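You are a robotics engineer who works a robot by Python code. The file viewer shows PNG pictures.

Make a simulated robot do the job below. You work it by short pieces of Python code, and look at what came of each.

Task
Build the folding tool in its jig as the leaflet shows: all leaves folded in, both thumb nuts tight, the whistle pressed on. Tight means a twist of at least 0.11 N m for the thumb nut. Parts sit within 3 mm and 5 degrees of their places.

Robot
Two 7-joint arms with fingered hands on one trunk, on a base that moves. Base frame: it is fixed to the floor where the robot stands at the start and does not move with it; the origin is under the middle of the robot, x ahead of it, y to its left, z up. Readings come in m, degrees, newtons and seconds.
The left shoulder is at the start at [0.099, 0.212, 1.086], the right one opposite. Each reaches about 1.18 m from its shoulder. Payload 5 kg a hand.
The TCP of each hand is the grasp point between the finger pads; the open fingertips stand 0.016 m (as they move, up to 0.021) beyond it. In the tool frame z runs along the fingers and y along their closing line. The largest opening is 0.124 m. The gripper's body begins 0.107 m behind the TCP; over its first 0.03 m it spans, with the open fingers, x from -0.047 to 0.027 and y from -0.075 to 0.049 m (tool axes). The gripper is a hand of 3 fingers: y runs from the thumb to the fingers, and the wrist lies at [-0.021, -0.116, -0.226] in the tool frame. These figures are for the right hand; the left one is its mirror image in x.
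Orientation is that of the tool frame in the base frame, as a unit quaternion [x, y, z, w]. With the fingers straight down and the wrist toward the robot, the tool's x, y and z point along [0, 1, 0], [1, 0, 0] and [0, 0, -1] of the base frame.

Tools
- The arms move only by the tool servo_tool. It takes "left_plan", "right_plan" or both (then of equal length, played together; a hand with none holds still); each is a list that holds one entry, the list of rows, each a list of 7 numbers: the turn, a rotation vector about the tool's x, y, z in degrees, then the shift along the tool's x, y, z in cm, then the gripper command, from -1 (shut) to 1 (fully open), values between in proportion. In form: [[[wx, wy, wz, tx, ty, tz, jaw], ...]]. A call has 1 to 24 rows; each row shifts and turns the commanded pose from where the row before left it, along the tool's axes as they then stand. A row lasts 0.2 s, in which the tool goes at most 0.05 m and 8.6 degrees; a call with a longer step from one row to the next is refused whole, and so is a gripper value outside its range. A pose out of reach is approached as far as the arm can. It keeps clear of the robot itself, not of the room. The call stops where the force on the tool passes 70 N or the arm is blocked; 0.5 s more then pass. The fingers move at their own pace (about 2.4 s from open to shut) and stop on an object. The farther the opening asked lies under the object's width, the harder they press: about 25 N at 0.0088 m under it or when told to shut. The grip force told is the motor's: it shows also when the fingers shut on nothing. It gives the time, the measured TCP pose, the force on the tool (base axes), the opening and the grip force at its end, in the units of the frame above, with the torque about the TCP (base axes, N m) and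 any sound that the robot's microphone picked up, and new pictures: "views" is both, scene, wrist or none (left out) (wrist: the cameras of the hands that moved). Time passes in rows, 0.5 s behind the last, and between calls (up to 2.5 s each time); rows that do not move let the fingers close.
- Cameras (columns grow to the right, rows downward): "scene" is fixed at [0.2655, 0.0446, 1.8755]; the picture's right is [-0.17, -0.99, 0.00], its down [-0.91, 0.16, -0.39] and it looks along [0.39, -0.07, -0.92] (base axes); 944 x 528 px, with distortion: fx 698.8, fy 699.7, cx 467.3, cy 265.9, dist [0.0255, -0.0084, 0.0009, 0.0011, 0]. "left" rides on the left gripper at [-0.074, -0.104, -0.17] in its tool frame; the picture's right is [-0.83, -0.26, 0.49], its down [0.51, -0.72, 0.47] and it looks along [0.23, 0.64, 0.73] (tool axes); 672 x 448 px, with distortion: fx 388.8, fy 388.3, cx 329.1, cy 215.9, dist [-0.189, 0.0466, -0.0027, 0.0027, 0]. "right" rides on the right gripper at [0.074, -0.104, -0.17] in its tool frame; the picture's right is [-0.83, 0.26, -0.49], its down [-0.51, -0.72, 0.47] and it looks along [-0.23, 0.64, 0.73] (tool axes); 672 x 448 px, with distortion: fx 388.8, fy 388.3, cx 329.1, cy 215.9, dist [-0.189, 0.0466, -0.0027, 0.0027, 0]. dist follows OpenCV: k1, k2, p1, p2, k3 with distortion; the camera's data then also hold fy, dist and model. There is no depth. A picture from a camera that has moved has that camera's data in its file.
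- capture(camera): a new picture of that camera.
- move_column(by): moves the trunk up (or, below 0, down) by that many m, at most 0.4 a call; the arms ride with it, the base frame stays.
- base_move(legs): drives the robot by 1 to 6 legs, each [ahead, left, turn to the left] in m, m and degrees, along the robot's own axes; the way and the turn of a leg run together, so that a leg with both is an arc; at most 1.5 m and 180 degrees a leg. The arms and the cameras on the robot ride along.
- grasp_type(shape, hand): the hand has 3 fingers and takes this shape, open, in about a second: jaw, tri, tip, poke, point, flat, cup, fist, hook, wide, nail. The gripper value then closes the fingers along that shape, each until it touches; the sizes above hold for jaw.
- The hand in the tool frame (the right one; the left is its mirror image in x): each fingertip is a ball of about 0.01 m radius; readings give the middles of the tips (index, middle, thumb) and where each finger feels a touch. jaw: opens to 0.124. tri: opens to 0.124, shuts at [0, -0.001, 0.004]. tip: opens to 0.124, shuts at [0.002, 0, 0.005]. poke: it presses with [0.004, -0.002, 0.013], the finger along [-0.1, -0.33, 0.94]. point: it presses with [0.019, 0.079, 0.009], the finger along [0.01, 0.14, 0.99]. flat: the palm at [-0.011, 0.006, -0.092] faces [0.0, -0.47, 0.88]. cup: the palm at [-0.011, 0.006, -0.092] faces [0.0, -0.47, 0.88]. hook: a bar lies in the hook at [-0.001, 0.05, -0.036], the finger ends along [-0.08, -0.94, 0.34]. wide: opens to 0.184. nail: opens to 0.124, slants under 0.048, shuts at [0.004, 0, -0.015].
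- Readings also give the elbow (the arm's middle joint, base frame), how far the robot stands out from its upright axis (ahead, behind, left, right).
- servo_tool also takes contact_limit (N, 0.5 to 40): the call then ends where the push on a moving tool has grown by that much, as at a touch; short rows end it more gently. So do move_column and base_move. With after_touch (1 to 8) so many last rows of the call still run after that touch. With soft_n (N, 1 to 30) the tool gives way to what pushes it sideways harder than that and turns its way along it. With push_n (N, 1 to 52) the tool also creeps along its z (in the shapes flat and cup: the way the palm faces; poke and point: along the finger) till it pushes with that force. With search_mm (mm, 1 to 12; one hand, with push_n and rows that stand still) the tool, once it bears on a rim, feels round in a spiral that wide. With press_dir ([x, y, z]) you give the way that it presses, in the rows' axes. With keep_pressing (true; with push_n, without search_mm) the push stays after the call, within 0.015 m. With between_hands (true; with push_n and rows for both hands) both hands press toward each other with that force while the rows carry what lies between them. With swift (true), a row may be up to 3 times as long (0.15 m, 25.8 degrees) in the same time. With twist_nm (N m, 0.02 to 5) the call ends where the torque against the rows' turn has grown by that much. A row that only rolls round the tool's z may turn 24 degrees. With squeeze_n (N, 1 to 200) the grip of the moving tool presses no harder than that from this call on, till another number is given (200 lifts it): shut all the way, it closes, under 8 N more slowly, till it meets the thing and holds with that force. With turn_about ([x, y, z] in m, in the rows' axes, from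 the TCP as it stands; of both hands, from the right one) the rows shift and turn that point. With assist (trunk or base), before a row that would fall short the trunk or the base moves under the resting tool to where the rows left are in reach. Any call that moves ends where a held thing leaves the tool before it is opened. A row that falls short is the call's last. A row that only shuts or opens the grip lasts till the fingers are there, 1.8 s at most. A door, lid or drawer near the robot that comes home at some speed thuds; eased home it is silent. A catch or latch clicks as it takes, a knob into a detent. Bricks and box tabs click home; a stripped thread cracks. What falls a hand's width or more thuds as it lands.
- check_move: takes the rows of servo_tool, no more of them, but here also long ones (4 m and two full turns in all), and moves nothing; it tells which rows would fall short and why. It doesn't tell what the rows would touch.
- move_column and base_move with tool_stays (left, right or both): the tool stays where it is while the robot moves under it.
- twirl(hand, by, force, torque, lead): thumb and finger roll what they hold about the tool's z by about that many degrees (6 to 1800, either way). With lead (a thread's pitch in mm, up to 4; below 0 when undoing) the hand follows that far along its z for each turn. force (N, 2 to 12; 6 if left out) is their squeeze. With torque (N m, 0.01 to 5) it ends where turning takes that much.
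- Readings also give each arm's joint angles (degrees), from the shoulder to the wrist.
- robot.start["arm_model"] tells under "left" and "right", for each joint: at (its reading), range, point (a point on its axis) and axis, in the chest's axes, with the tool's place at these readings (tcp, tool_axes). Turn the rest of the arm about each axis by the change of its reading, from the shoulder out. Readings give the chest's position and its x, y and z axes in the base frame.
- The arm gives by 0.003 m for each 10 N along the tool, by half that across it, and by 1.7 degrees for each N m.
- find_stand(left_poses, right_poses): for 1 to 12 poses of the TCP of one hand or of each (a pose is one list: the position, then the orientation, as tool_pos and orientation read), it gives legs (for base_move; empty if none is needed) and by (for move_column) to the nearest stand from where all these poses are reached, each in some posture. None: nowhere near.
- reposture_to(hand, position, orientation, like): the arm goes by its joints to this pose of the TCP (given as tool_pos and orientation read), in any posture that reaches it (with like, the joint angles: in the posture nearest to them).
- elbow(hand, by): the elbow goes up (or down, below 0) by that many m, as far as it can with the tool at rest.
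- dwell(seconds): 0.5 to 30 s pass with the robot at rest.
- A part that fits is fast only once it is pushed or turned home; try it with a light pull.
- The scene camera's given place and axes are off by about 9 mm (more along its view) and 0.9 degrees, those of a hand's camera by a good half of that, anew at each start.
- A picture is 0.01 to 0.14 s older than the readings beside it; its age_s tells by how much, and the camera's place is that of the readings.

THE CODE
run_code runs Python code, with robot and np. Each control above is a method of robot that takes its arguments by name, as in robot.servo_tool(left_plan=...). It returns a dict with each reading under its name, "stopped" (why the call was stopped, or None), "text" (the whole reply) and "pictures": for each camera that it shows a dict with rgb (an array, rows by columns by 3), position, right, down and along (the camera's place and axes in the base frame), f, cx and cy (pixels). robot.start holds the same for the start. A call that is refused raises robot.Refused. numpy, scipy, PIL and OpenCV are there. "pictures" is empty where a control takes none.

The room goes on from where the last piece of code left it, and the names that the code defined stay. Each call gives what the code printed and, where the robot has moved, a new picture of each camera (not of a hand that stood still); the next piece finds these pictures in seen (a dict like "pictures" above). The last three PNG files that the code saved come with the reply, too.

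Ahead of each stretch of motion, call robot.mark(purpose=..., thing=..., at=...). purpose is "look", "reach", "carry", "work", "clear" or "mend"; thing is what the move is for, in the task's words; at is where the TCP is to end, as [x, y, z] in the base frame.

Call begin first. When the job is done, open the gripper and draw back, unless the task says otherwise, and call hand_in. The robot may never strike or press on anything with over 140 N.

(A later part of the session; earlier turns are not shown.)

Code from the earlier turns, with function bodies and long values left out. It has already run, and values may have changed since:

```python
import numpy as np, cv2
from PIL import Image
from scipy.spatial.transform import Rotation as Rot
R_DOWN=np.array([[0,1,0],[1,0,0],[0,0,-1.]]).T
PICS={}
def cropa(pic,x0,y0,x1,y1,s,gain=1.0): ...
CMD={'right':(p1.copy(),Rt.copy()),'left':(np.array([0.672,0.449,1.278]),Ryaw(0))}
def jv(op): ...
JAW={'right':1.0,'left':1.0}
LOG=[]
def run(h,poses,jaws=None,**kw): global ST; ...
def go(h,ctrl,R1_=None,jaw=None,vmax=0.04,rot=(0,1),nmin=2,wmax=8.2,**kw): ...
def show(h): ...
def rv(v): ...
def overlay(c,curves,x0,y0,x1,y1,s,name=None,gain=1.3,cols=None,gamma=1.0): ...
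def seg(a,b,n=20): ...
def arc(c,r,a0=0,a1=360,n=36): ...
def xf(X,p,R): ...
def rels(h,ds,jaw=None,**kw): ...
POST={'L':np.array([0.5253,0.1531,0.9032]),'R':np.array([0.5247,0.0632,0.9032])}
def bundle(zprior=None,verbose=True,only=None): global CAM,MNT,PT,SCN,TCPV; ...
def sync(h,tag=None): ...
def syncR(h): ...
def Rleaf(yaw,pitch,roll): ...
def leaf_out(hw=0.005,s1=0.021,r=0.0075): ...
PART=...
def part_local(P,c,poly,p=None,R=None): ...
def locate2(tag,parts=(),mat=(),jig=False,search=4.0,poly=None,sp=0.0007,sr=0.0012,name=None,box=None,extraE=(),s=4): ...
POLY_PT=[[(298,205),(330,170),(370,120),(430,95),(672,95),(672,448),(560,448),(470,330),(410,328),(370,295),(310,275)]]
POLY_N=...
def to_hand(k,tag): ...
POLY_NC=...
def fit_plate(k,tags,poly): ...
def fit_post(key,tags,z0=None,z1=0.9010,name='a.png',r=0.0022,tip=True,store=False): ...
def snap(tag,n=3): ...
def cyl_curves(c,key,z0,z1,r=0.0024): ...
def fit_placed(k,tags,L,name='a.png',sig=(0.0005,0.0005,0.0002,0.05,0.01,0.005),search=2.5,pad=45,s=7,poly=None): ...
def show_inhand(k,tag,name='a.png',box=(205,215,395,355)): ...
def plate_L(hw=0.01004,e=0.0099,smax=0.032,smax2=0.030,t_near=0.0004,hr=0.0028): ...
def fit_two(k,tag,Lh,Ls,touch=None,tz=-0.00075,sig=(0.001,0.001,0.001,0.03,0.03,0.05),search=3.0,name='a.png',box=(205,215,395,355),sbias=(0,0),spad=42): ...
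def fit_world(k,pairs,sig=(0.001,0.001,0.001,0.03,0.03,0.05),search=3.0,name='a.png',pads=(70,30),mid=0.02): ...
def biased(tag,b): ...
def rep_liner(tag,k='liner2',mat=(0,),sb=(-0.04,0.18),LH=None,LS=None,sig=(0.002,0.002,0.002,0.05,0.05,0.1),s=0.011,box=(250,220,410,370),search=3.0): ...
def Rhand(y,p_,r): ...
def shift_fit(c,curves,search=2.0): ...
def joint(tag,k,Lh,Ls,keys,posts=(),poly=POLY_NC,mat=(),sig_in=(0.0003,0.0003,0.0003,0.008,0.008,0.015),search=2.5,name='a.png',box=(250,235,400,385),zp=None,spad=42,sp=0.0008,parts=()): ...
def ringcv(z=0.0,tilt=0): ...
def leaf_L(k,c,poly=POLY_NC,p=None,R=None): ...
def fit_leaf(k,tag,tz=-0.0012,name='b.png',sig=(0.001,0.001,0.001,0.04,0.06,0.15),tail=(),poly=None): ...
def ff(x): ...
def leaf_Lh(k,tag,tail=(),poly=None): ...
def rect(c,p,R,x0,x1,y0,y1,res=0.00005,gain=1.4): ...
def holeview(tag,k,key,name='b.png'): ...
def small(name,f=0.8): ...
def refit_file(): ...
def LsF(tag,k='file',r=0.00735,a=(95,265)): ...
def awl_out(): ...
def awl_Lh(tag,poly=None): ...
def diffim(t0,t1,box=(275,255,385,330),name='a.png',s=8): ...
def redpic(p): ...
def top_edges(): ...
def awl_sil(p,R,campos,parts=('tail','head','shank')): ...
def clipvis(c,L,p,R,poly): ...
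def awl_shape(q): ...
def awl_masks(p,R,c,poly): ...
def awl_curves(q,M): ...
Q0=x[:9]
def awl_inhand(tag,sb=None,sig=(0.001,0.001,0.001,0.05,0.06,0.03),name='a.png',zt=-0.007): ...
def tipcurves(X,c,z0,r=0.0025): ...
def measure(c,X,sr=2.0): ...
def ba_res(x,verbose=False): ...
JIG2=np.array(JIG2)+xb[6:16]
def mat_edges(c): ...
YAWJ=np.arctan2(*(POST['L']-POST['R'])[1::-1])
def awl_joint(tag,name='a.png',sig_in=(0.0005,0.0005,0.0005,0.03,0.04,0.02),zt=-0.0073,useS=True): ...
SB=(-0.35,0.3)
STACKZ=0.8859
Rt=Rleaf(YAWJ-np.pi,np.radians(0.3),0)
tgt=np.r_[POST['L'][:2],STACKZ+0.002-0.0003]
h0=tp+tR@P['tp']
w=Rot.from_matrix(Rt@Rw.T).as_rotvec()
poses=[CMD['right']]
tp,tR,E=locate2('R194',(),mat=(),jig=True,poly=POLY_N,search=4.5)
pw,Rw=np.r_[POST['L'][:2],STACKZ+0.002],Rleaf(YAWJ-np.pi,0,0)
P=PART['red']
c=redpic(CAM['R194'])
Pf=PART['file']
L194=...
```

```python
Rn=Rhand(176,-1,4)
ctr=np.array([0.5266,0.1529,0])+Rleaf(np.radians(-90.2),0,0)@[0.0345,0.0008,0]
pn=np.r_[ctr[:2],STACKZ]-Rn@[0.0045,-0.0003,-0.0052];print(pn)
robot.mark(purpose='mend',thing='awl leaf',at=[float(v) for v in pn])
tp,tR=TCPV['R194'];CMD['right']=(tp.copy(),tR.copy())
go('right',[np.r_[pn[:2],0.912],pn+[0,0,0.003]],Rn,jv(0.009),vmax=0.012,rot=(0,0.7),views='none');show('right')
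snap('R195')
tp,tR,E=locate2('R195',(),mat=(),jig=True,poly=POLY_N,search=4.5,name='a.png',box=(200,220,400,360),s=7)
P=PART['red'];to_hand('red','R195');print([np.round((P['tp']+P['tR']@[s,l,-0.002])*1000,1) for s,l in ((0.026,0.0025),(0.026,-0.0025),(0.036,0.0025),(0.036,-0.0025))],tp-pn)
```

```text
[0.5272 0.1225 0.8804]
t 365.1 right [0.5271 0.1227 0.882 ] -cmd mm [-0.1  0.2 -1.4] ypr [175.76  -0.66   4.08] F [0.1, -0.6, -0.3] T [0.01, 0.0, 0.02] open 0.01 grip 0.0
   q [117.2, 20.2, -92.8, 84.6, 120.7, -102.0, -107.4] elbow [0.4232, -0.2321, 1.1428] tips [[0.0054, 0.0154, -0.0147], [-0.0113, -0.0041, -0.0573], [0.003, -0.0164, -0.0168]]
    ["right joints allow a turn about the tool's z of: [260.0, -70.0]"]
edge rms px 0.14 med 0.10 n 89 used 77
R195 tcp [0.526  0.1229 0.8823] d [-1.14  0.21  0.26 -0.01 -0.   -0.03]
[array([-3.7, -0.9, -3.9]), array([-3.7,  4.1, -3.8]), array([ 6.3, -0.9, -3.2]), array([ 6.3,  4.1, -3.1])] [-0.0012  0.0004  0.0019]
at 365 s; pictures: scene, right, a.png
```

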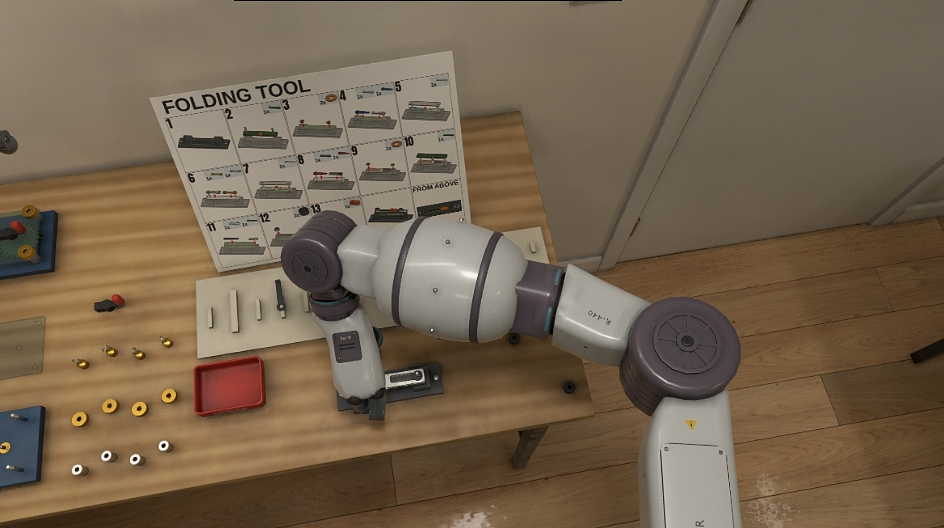

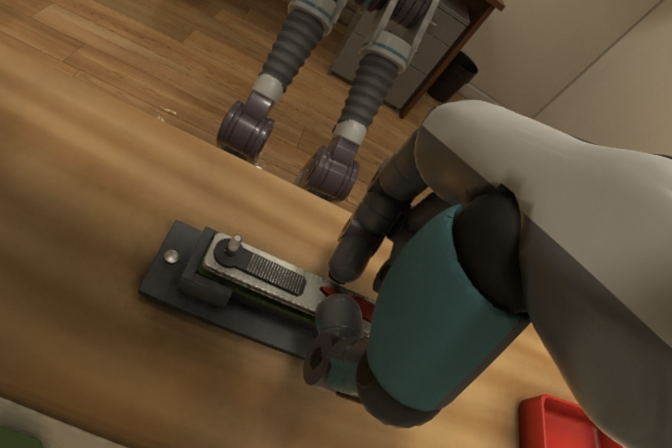

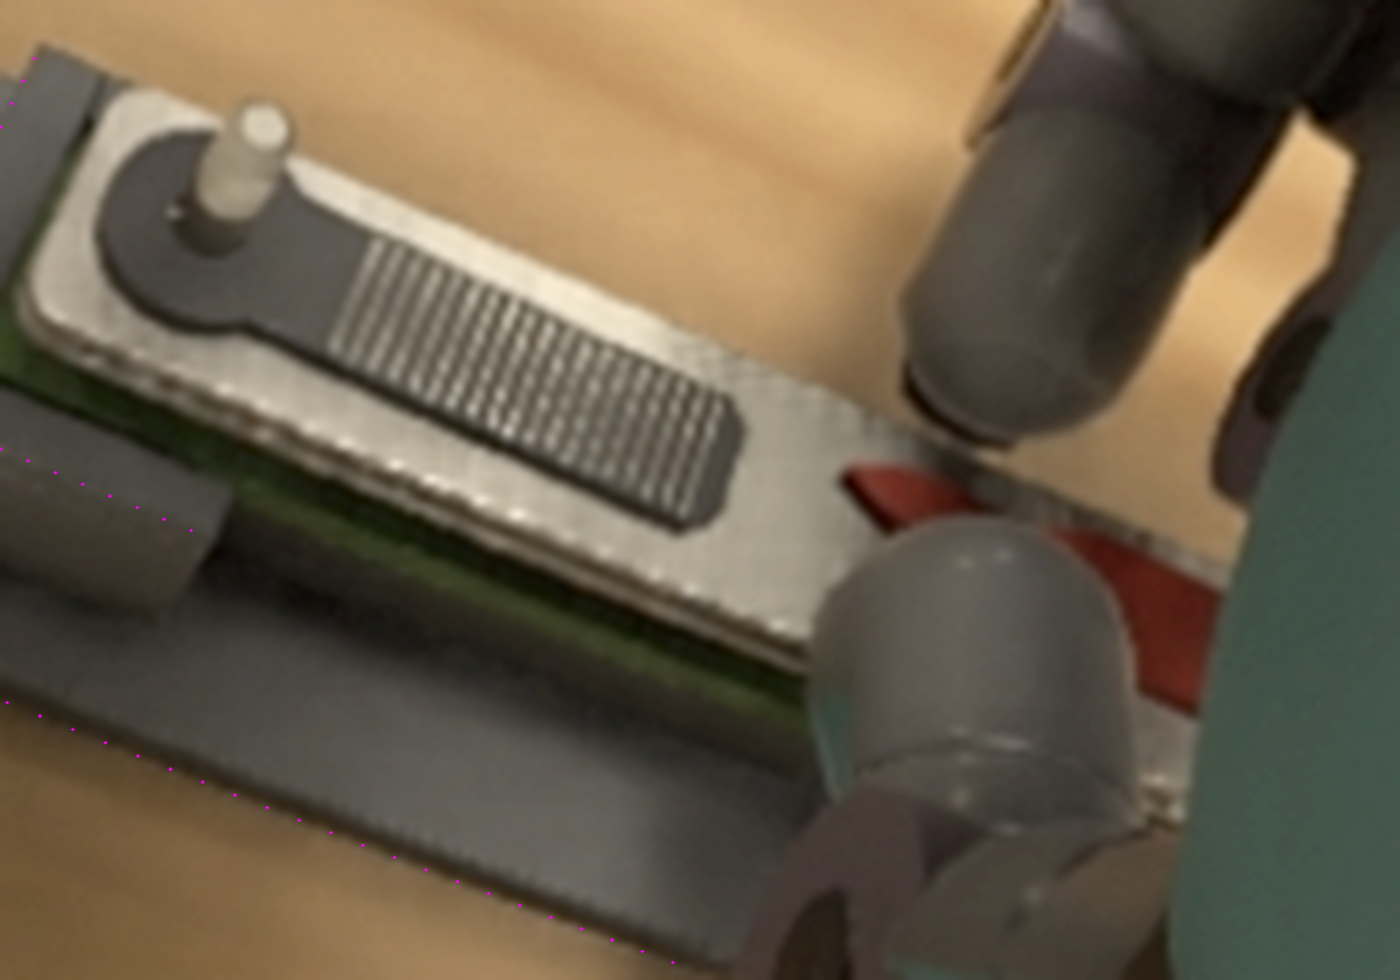

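```python
sync('right');syncR('right')
rels('right',[(0.0006,0,-0.0002),(0.001,0,-0.0007),(0.001,0,-0.0012)],contact_limit=1.5,views='none');show('right')
snap('R196')
tp,tR,E=locate2('R196',(),mat=(),jig=True,poly=POLY_N,search=4.5)
P=PART['red'];to_hand('red','R196');e=[np.round((P['tp']+P['tR']@[s,l,-0.002])*1000,1) for s,l in ((0.026,-0.0025),(0.036,-0.0025))];print(e)
Image.fromarray(cropa(PICS['R196'],290,250,390,330,10,1.5)).save('a.png')
```

```text
t 366.0 right [0.5268 0.1227 0.8817] -cmd mm [-1.3  0.   0.9] ypr [175.76  -0.66   4.08] F [-0.9, -0.1, -0.2] T [-0.01, -0.01, 0.01] open 0.01 grip 0.1
   q [117.1, 20.1, -92.8, 84.4, 120.6, -102.1, -107.5] elbow [0.4233, -0.2321, 1.1425] tips [[0.0054, 0.0154, -0.0147], [-0.0113, -0.0041, -0.0573], [0.003, -0.0164, -0.0168]]
    ["right joints allow a turn about the tool's z of: [260.0, -70.0]"]
edge rms px 0.14 med 0.09 n 89 used 84
R196 tcp [0.527  0.1232 0.8816] d [ 0.21  0.46 -0.08 -0.01 -0.01 -0.04]
[array([-3.3,  5.1, -4.5]), array([ 6.7,  5.1, -3.7])]
at 366 s; pictures: scene, a.png
```

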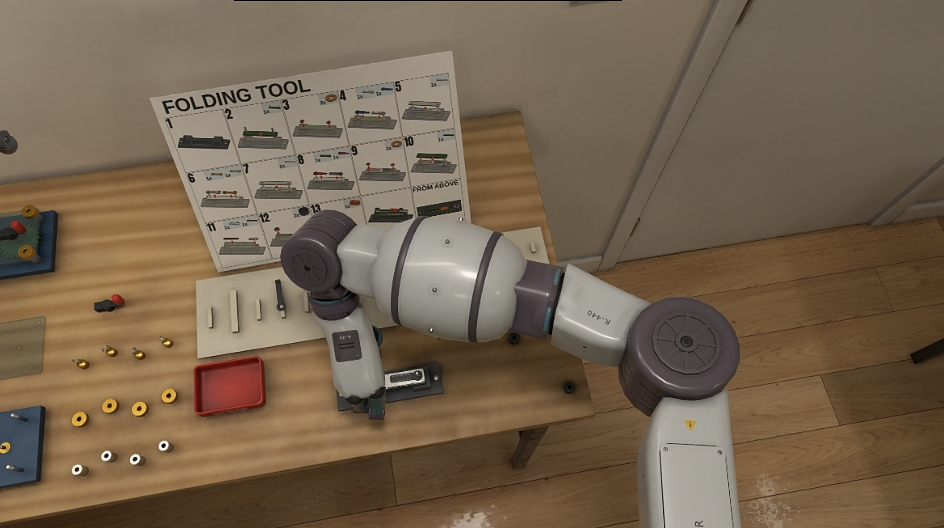

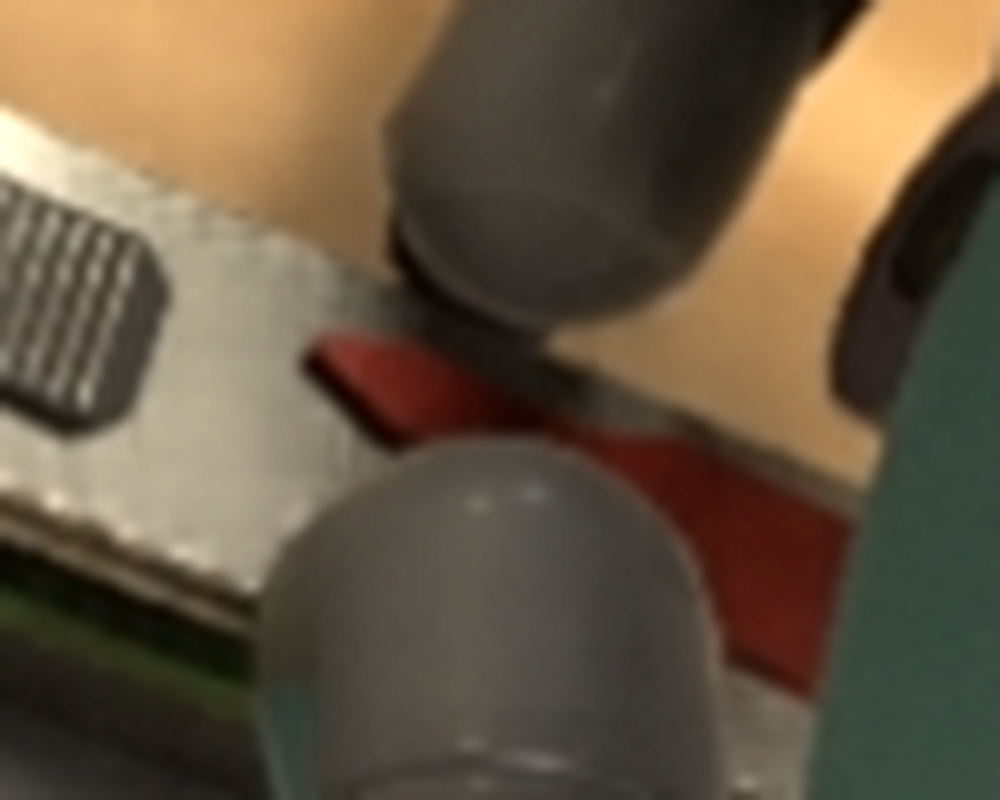

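```python
rels('right',[(0,0,-0.0006),(0,0,-0.0006)],[JAW['right'],-1.0],squeeze_n=2,views='none');show('right')
snap('R197')
tp,tR,E=locate2('R197',(),mat=(),jig=True,poly=POLY_NC,search=4.5)
P=PART['red'];c=CAM['R197'];pw=P['p']
cv=[xf(X,pw,Rleaf(np.radians(-90.2),0,0)) for X in awl_shape(Q0)]+[xf(X,pw,P['R']) for X in awl_shape(Q0)]
overlay(c,cv,290,250,390,330,12,'a.png',gain=1.6,gamma=0.85,cols=[(0,255,0)]*9+[(255,0,255)]*9)
```

```text
t 367.3 right [0.527  0.1226 0.8818] -cmd mm [-1.1 -0.1  1.6] ypr [175.76  -0.67   3.92] F [0.4, 0.5, 0.1] T [0.03, 0.02, 0.0] open 0.0 grip 1.9
   q [117.2, 20.1, -92.8, 84.4, 120.6, -102.1, -107.5] elbow [0.4233, -0.2321, 1.1425] tips [[0.0056, 0.0094, -0.0142], [-0.0115, -0.0043, -0.0589], [0.0028, -0.0116, -0.0163]]
    ['right_touch: [[0.0002, 0.0016, -0.0056], -, [0.0001, -0.0025, -0.0055]]', "right joints allow a turn about the tool's z of: [260.0, -70.0]"]
edge rms px 0.15 med 0.10 n 89 used 81
R197 tcp [0.5272 0.1229 0.8819] d [ 0.23  0.33  0.12 -0.02 -0.01 -0.05]
at 367 s; pictures: scene, right, a.png
```

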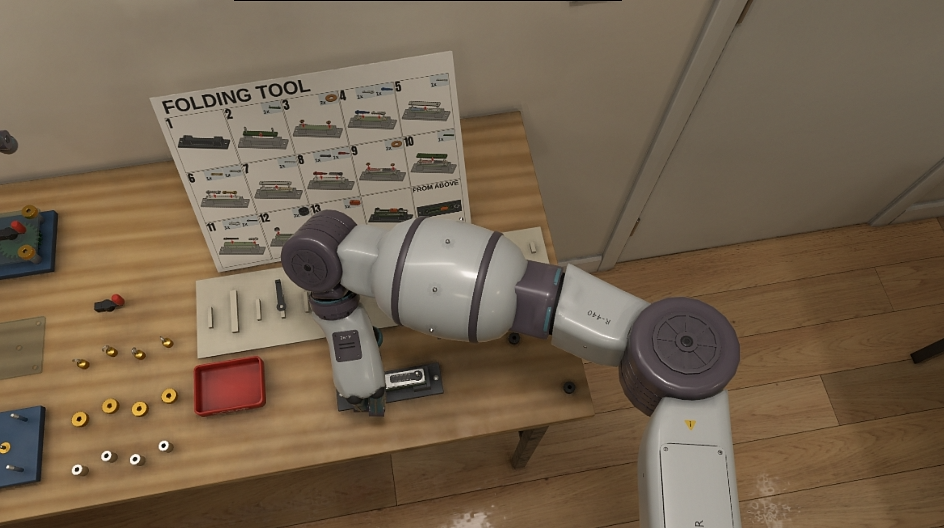

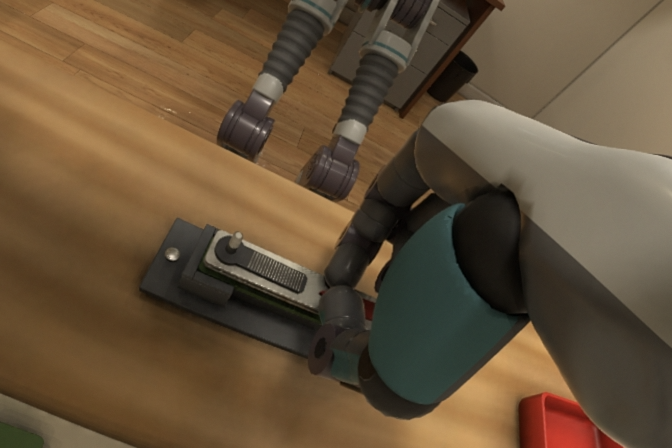

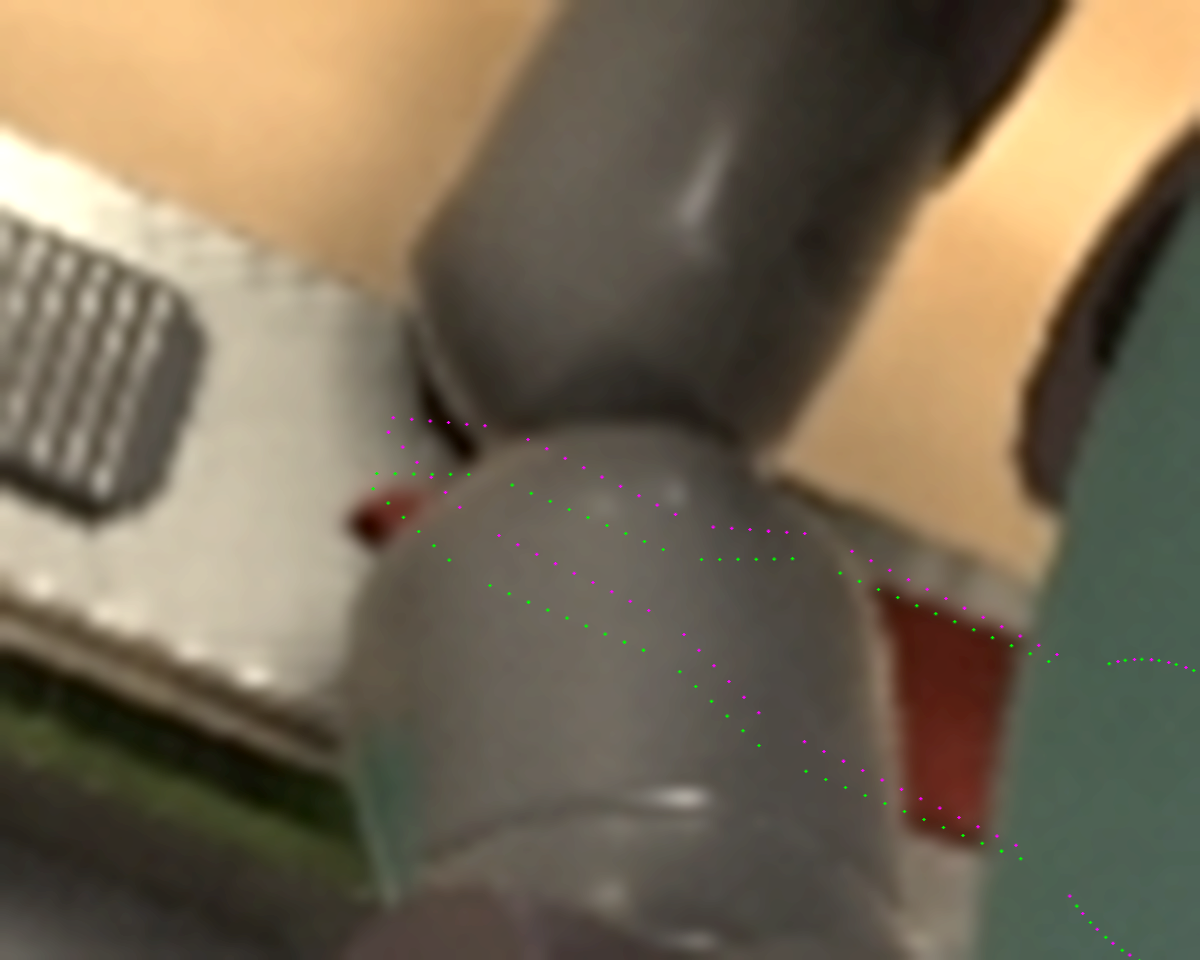

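```python
sync('right');syncR('right')
robot.mark(purpose='clear',thing='awl leaf',at=[float(v) for v in CMD['right'][0]+[0,0,0.036]])
rels('right',[(0,0,0)],jv(0.012),views='none')
rels('right',[(0,0,z) for z in (0.004,0.014,0.026,0.036)],jv(0.018),views='none');show('right')
snap('R198')
tp,tR,E=locate2('R198',(),mat=(),jig=True,poly=POLY_N,search=4.5)
pw,Rw=np.r_[POST['L'][:2],STACKZ+0.002],Rleaf(np.radians(-90.2),0,0)
Image.fromarray(np.vstack([rect(CAM['R198'],pw,Rw,-0.014,0.104,-0.014,0.014,res=0.00007),rect(biased('SR198',SB),pw,Rw,-0.014,0.104,-0.014,0.014,res=0.00007,gain=1)])).save('a.png')
```

```text
t 370.0 right [0.5278 0.1238 0.9179] -cmd mm [0.8 1.2 0.1] ypr [175.76  -0.67   3.92] F [-0.2, -1.0, -1.4] T [-0.01, 0.03, 0.01] open 0.017 grip 0.1
   q [118.7, 20.1, -91.1, 84.6, 122.3, -104.0, -106.1] elbow [0.4283, -0.2302, 1.1593] tips [[0.0048, 0.0189, -0.014], [-0.0121, -0.0041, -0.0567], [0.0023, -0.0204, -0.0166]]
    ["right joints allow a turn about the tool's z of: [260.0, -70.0]"]
edge rms px 0.12 med 0.07 n 95 used 92
R198 tcp [0.5278 0.1234 0.9181] d [-0.02 -0.39  0.15 -0.02 -0.   -0.06]
at 370 s; pictures: scene, right, a.png
```

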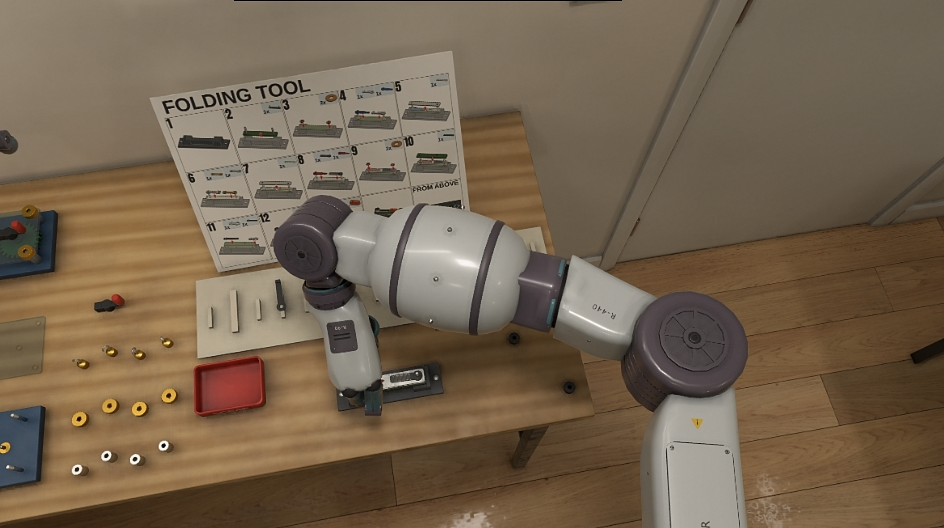

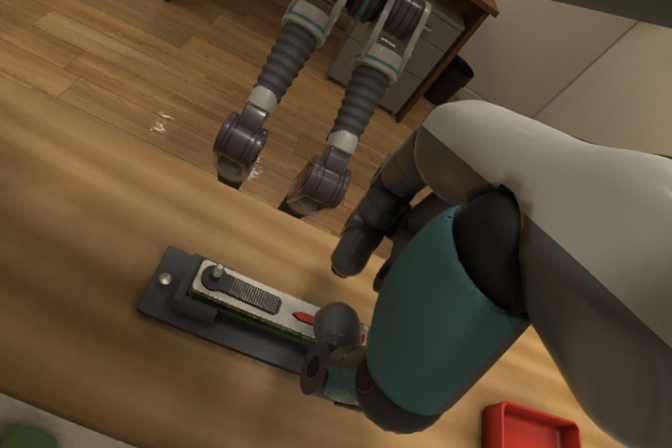

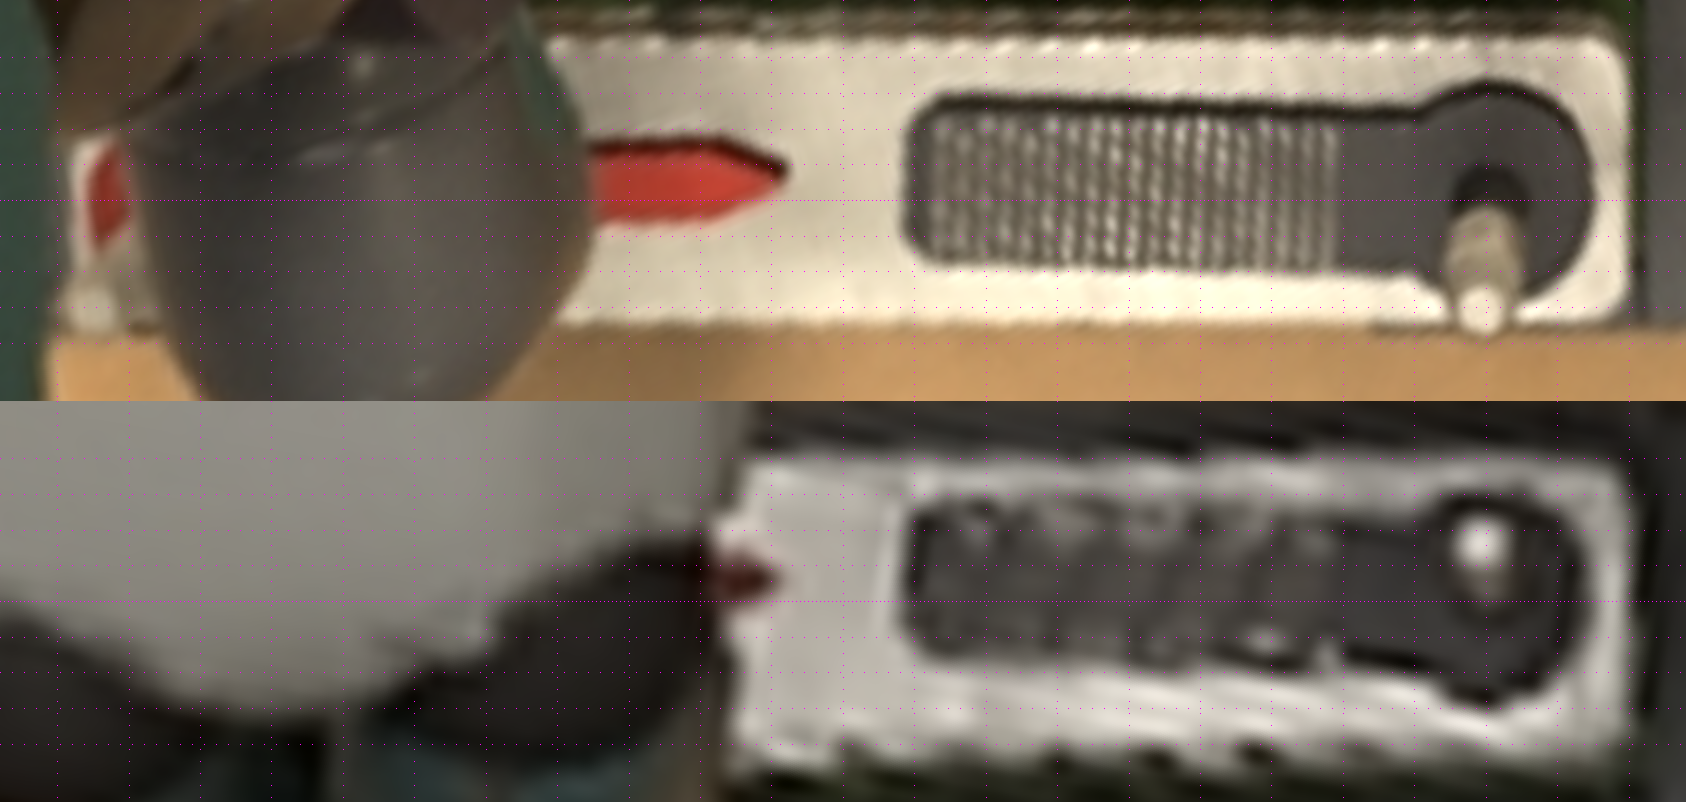

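```python
STACKZ=0.8879
for i,l in enumerate(LOG[:48]):
    p,R=l[2];print(i,np.round(l[1][0],4),np.round(p,4),np.round(Rot.from_matrix(R@R_DOWN.T).as_euler('ZYX',degrees=True),1),(l[3] or '')[:25])
ts=[t for t in PICS if t[0]=='R' and t[1:].isdigit() and 14<=int(t[1:])<=31]
print([(t,np.round(PICS[t]['tp'],4).tolist()) for t in ts])
ims=[cv2.putText(np.ascontiguousarray(cropa(PICS[t],295,250,385,330,4,1.3)),t,(5,20),cv2.FONT_HERSHEY_SIMPLEX,0.7,(255,0,255),2) for t in ts]
while len(ims)%5: ims.append(ims[0]*0)
Image.fromarray(np.vstack([np.hstack(ims[i:i+5]) for i in range(0,len(ims),5)])).save('a.png')
```

```text
0 [0.692 0.196 0.885] [0.6905 0.1945 0.8859] [90.  -0.1  0. ] 
1 [0.69   0.1835 0.905 ] [0.6893 0.1841 0.9067] [89.9 -0.1  0.1] 
2 [0.69   0.1835 0.905 ] [0.6893 0.1842 0.9069] [89.9 -0.1  0.1] 
3 [0.6913 0.1803 0.8851] [0.6917 0.1797 0.8854] [89.9 -0.1  0.1] 
4 [0.6913 0.1817 0.8738] [0.6908 0.1815 0.8733] [89.9 -0.1  0.1] 
5 [0.6913 0.1825 0.8738] [0.6905 0.1818 0.875 ] [89.9 -0.1  0.1] 
6 [0.6913 0.1815 0.8998] [0.6915 0.1824 0.8997] [89.9 -0.1  0.1] 
7 [0.6423 0.1455 0.9052] [0.6426 0.1466 0.9053] [-0.8  0.4 23.4] 
8 [0.6418 0.1541 0.8838] [0.6398 0.1541 0.8836] [-0.8  0.4 23.4] 
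9 [0.6418 0.1541 0.8838] [0.6397 0.154  0.8836] [-0.8  0.4 23.4] 
10 [0.6418 0.1677 0.9222] [0.6432 0.1687 0.9225] [-0.2  0.2 -0.1] 
11 [0.5263 0.0617 0.921 ] [0.5257 0.0628 0.921 ] [88.1  0.2 -0.1] 
12 [0.5283 0.0605 0.909 ] [0.5276 0.0606 0.9092] [89.9  0.   0. ] 
13 [0.5268 0.0619 0.9003] [0.5263 0.0621 0.9008] [89.9  0.   0. ] 
14 [0.5268 0.0619 0.9283] [0.5273 0.0626 0.9293] [89.9 -0.  -0.1] 
15 [ 0.7236 -0.0764  0.876 ] [ 0.7243 -0.0779  0.8773] [46.9 -0.1  0. ] 
16 [ 0.7228 -0.076   0.848 ] [ 0.7232 -0.0766  0.8506] [47.1 -0.3 -0. ] stopped in row 9 (right h
17 [ 0.7245 -0.0768  0.8507] [ 0.7239 -0.076   0.8498] [47.1 -0.3 -0. ] 
18 [ 0.7245 -0.0768  0.8507] [ 0.7249 -0.0765  0.85  ] [47.1 -0.3 -0. ] 
19 [ 0.7249 -0.0765  0.866 ] [ 0.7245 -0.0759  0.8634] [47.1 -0.3 -0. ] 
20 [ 0.7128 -0.0781  0.8567] [ 0.7124 -0.0786  0.8583] [40.9 -0.2  6.5] 
21 [ 0.7132 -0.0774  0.8482] [ 0.7141 -0.0786  0.8489] [40.9 -0.2  6.5] 
22 [ 0.7132 -0.0774  0.8482] [ 0.7138 -0.0783  0.8487] [40.9 -0.3  6.5] 
23 [ 0.7132 -0.0774  0.8482] [ 0.7153 -0.0777  0.8494] [40.9 -0.4  6.5] 
24 [ 0.7153 -0.0777  0.8634] [ 0.7121 -0.0782  0.8517] [40.9 -0.3  6.6] stopped in row 5 (right h
25 [ 0.7121 -0.0782  0.8687] [ 0.7121 -0.0793  0.8688] [40.9 -0.4  6.6] 
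26 [ 0.7162 -0.1557  0.872 ] [ 0.7152 -0.1564  0.8717] [89.8 -0.1  2.9] 
27 [ 0.7169 -0.1555  0.8555] [ 0.7178 -0.1553  0.8555] [89.8 -0.1  2.9] 
28 [ 0.7169 -0.1555  0.8555] [ 0.7175 -0.1558  0.8564] [89.8 -0.1  2.9] 
29 [ 0.7169 -0.1555  0.8745] [ 0.7186 -0.1561  0.874 ] [89.8 -0.1  2.9] 
30 [0.5297 0.1553 0.8989] [0.5301 0.1557 0.8994] [89.8  0.   3. ] 
31 [0.5303 0.1539 0.8891] [0.5316 0.153  0.8946] [89.7 -0.1  2.9] stopped in row 5 (right h
32 [0.5295 0.155  0.8905] [0.5296 0.1538 0.8918] [89.7 -0.1  2.9] 
33 [0.53   0.1554 0.8885] [0.5301 0.1545 0.8897] [89.7 -0.1  2.9] 
34 [0.53   0.1554 0.9095] [0.5327 0.1555 0.9107] [89.7 -0.1  2.9] 
35 [ 0.661 -0.155  0.868] [ 0.6578 -0.1551  0.8661] [89.7 -0.2  2.9] 
36 [ 0.661 -0.155  0.856] [ 0.6625 -0.1555  0.8563] [89.8 -0.1  2.9] 
37 [ 0.6604 -0.1552  0.8558] [ 0.6614 -0.1564  0.8567] [89.8 -0.1  2.9] 
38 [ 0.6604 -0.1552  0.8558] [ 0.662  -0.1566  0.8562] [89.8 -0.1  2.9] 
39 [ 0.6604 -0.1552  0.8748] [ 0.6614 -0.1574  0.8734] [89.8 -0.1  2.9] 
40 [0.5284 0.0649 0.8989] [0.5269 0.0643 0.9009] [90.1 -0.1  2.9] 
41 [0.5294 0.0649 0.8897] [0.529  0.0659 0.8895] [90.2 -0.2  2.7] 
42 [0.5294 0.0649 0.9147] [0.5289 0.064  0.9154] [90.1 -0.2  2.7] 
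43 [0.6659 0.2943 0.8855] [0.6637 0.2955 0.8865] [ 90.8  -4.4 -18.1] 
44 [0.6669 0.2922 0.8698] [0.6662 0.2921 0.8738] [ 90.8  -4.4 -18.1] stopped in row 6 (right h
45 [0.6661 0.2943 0.8708] [0.6658 0.292  0.8737] [ 90.8  -4.4 -18.2] stopped in row 3 (right h
46 [0.6688 0.2947 0.873 ] [0.6681 0.2923 0.8734] [89.1 -3.   0.3] 
47 [0.6688 0.2952 0.873 ] [0.6682 0.2942 0.8739] [89.1 -3.   0.3] 
[('R14', [0.5263, 0.0621, 0.9008]), ('R15', [0.5273, 0.0626, 0.9293]), ('R16', [0.7243, -0.0779, 0.8773]), ('R17', [0.7232, -0.0766, 0.8506]), ('R18', [0.7249, -0.0765, 0.85]), ('R19', [0.7245, -0.0759, 0.8634]), ('R20', [0.7124, -0.0786, 0.8583]), ('R21', [0.7138, -0.0783, 0.8487]), ('R22', [0.7153, -0.0777, 0.8494]), ('R23', [0.7153, -0.0777, 0.8494]), ('R24', [0.7121, -0.0782, 0.8517]), ('R25', [0.7121, -0.0793, 0.8688]), ('R26', [0.7152, -0.1564, 0.8717]), ('R27', [0.7175, -0.1558, 0.8564]), ('R28', [0.7186, -0.1561, 0.874]), ('R29', [0.5301, 0.1557, 0.8994]), ('R30', [0.5316, 0.153, 0.8946]), ('R31', [0.5296, 0.1538, 0.8918])]
at 370 s; pictures: a.png
```

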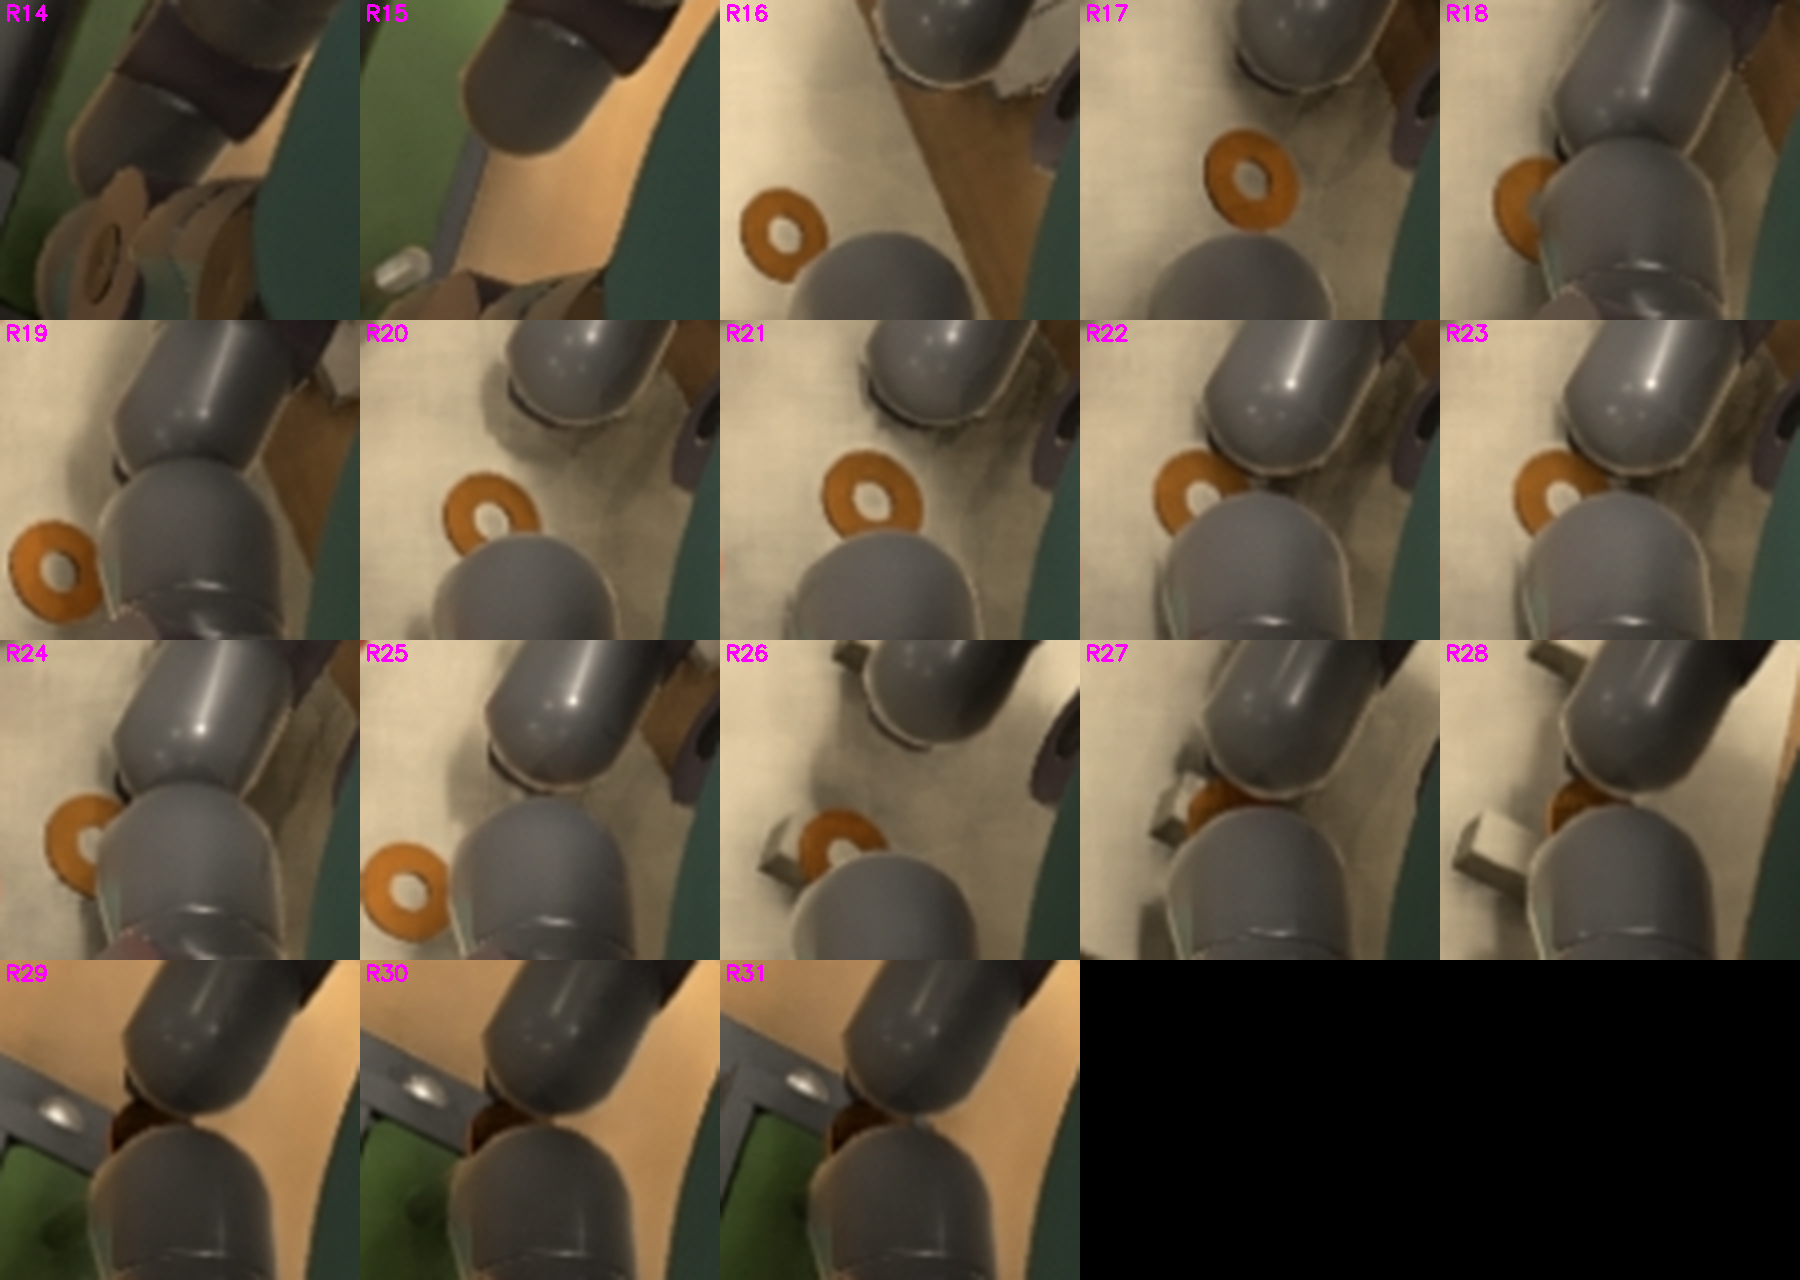

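```python
for i,l in enumerate(LOG[48:82]):
    p,R=l[2];print(i+48,np.round(l[1][0],4),np.round(p,4),np.round(Rot.from_matrix(R@R_DOWN.T).as_euler('ZYX',degrees=True),1),(l[3] or '')[:25])
print(POLY_PT)
for t in ('R181','R177','R183'): locate2(t,(),mat=(0,),jig=True,poly=POLY_N,search=3)
PART['wa']=dict(p=np.array([0.6525,-0.1053,0.8556]),R=np.eye(3),t=0.001,out=[arc([0,0,0],0.007,0,360,40)],holes=[(0,0)])
PART['wb']=dict(p=np.array([0.7024,-0.076,0.8556]),R=np.eye(3),t=0.001,out=[arc([0,0,0],0.007,0,360,40)],holes=[(0,0)])
P=PART['wa'];fit_world('wa',[(t,part_local(P,CAM[t],POLY_N)) for t in ('R177','R181','R182')],sig=(0.001,0.001,0.001,0.001,0.001,0.001),pads=(25,15),mid=0,name='a.png')
P=PART['wb'];fit_world('wb',[(t,part_local(P,CAM[t],[])) for t in ('R182','SR153')],sig=(0.001,0.001,0.0002,0.001,0.001,0.001),pads=(25,15),mid=0,name='b.png')
Pt=PART['top'];fit_world('top',[(t,part_local(Pt,CAM[t],POLY_N)) for t in ('R177','R181','R183')],sig=(0.001,0.001,0.001,0.01,0.002,0.1),pads=(70,42),mid=0.03,name='c.png')
```

```text
48 [0.6682 0.2742 0.9029] [0.6688 0.2739 0.9013] [89.1 -3.   0.3] 
49 [0.663  0.217  0.8716] [0.6613 0.2147 0.8714] [89.8 -0.2  0.2] 
50 [0.6623 0.2196 0.8641] [0.6634 0.2197 0.865 ] [89.8 -0.2  0.3] 
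51 [0.5915 0.1418 0.8624] [0.591  0.1399 0.8571] [89.8 -0.3  0.1] 
52 [0.5995 0.1726 0.9048] [0.5987 0.1719 0.9029] [89.7 -0.1  0.2] 
53 [0.621  0.2545 0.905 ] [0.6199 0.2525 0.9027] [96.9  0.3  3.2] 
54 [0.621  0.2545 0.8735] [0.6205 0.2536 0.8727] [96.9  0.3  3.2] 
55 [0.6215 0.2547 0.8475] [0.6227 0.254  0.8497] [96.9  0.3  3.2] stopped in row 9 (right h
56 [0.6226 0.2544 0.85  ] [0.6227 0.254  0.8501] [96.9  0.3  3.2] 
57 [0.6226 0.2544 0.862 ] [0.6218 0.2539 0.8602] [96.9  0.3  3.2] 
58 [0.5264 0.1372 0.9021] [0.5256 0.1365 0.9002] [-1.6  1.8 14.1] 
59 [0.5264 0.1378 0.8996] [0.5271 0.1402 0.8995] [-8.4 -1.9 19.7] 
60 [0.5267 0.1384 0.8995] [0.5287 0.1362 0.8972] [-8.2 -1.9 19.7] 
61 [0.5267 0.1384 0.893 ] [0.5287 0.1389 0.891 ] [-8.3 -2.  19.8] 
62 [0.5267 0.1384 0.8735] [0.5271 0.1374 0.8829] [-8.3 -1.9 19.7] stopped in row 5 (right h
63 [0.5262 0.1356 0.8877] [0.5286 0.1344 0.8835] [-8.6  1.3  4.9] 
64 [0.5265 0.1351 0.88  ] [0.5269 0.1352 0.8794] [-8.6  1.3  4.9] 
65 [0.5265 0.1351 0.8712] [0.5264 0.1348 0.871 ] [-8.6  1.3  4.9] stopped in row 6 (right h
66 [0.5258 0.1322 0.9122] [0.5266 0.1324 0.9098] [-8.6  1.3  4.9] 
67 [0.6855 0.0331 0.8698] [0.686  0.034  0.8664] [81.5  1.8  0.9] 
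68 [0.686  0.0333 0.858 ] [0.6865 0.0327 0.8599] [81.5  1.8  0.9] 
69 [0.686  0.0336 0.8565] [0.6869 0.0333 0.8573] [81.5  1.8  0.9] 
70 [0.686  0.034  0.8567] [0.6856 0.0327 0.857 ] [81.5  1.8  0.9] 
71 [0.686  0.034  0.8707] [0.6873 0.0325 0.8715] [81.5  1.8  0.9] 
72 [0.5263 0.0808 0.9025] [0.5243 0.0812 0.9041] [170.4   8.9  -1.5] 
73 [0.5263 0.0804 0.8994] [0.5275 0.0795 0.8978] [170.4   8.9  -1.5] 
74 [0.5264 0.0803 0.8934] [0.5272 0.0791 0.8925] [170.4   8.9  -1.5] 
75 [0.5265 0.0803 0.8741] [0.5287 0.0809 0.8724] [170.4   8.9  -1.5] 
76 [0.5266 0.0829 0.9128] [0.5279 0.0826 0.9124] [170.4   8.9  -1.5] 
77 [0.5274 0.1019 0.876 ] [0.5271 0.0997 0.8761] [172.3   0.1  -0.4] 
78 [0.5232 0.1015 0.8713] [0.5272 0.101  0.8711] [172.1   0.1  -0.5] stopped in row 5 (right h
79 [0.5233 0.1017 0.8715] [0.5239 0.102  0.8718] [172.1   0.1  -0.5] 
80 [0.5224 0.1017 0.8712] [0.5239 0.1019 0.8718] [172.1   0.1  -0.5] 
81 [0.6893 0.0694 0.868 ] [0.689  0.0692 0.8679] [82.5 -2.5 -1.4] 
[[(298, 205), (330, 170), (370, 120), (430, 95), (672, 95), (672, 448), (560, 448), (470, 330), (410, 328), (370, 295), (310, 275)]]
edge rms px 0.11 med 0.07 n 196 used 196
R181 tcp [ 0.6879 -0.0429  0.8644] d [-0.76 -0.34 -0.25  0.    0.01  0.01]
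edge rms px 0.11 med 0.07 n 194 used 194
R177 tcp [ 0.6852 -0.0427  0.8712] d [-0.23  0.56 -0.34 -0.02  0.03 -0.08]
edge rms px 0.13 med 0.09 n 171 used 169
R183 tcp [0.5803 0.076  0.8581] d [-0.03  0.04 -0.15  0.07  0.03 -0.  ]
edge rms px 0.30 med 0.20 n 112 used 112
wa [ 0.6537 -0.1048  0.854 ] ypr [-0.  0. -0.]
edge rms px 0.21 med 0.18 n 112 used 112
wb [ 0.7029 -0.0761  0.8561] ypr [0. 0. 0.]
edge rms px 0.10 med 0.07 n 115 used 114
top [0.6406 0.012  0.8629] ypr [  0.03  -0.08 -23.02]
at 370 s; pictures: a.png, b.png, c.png
```

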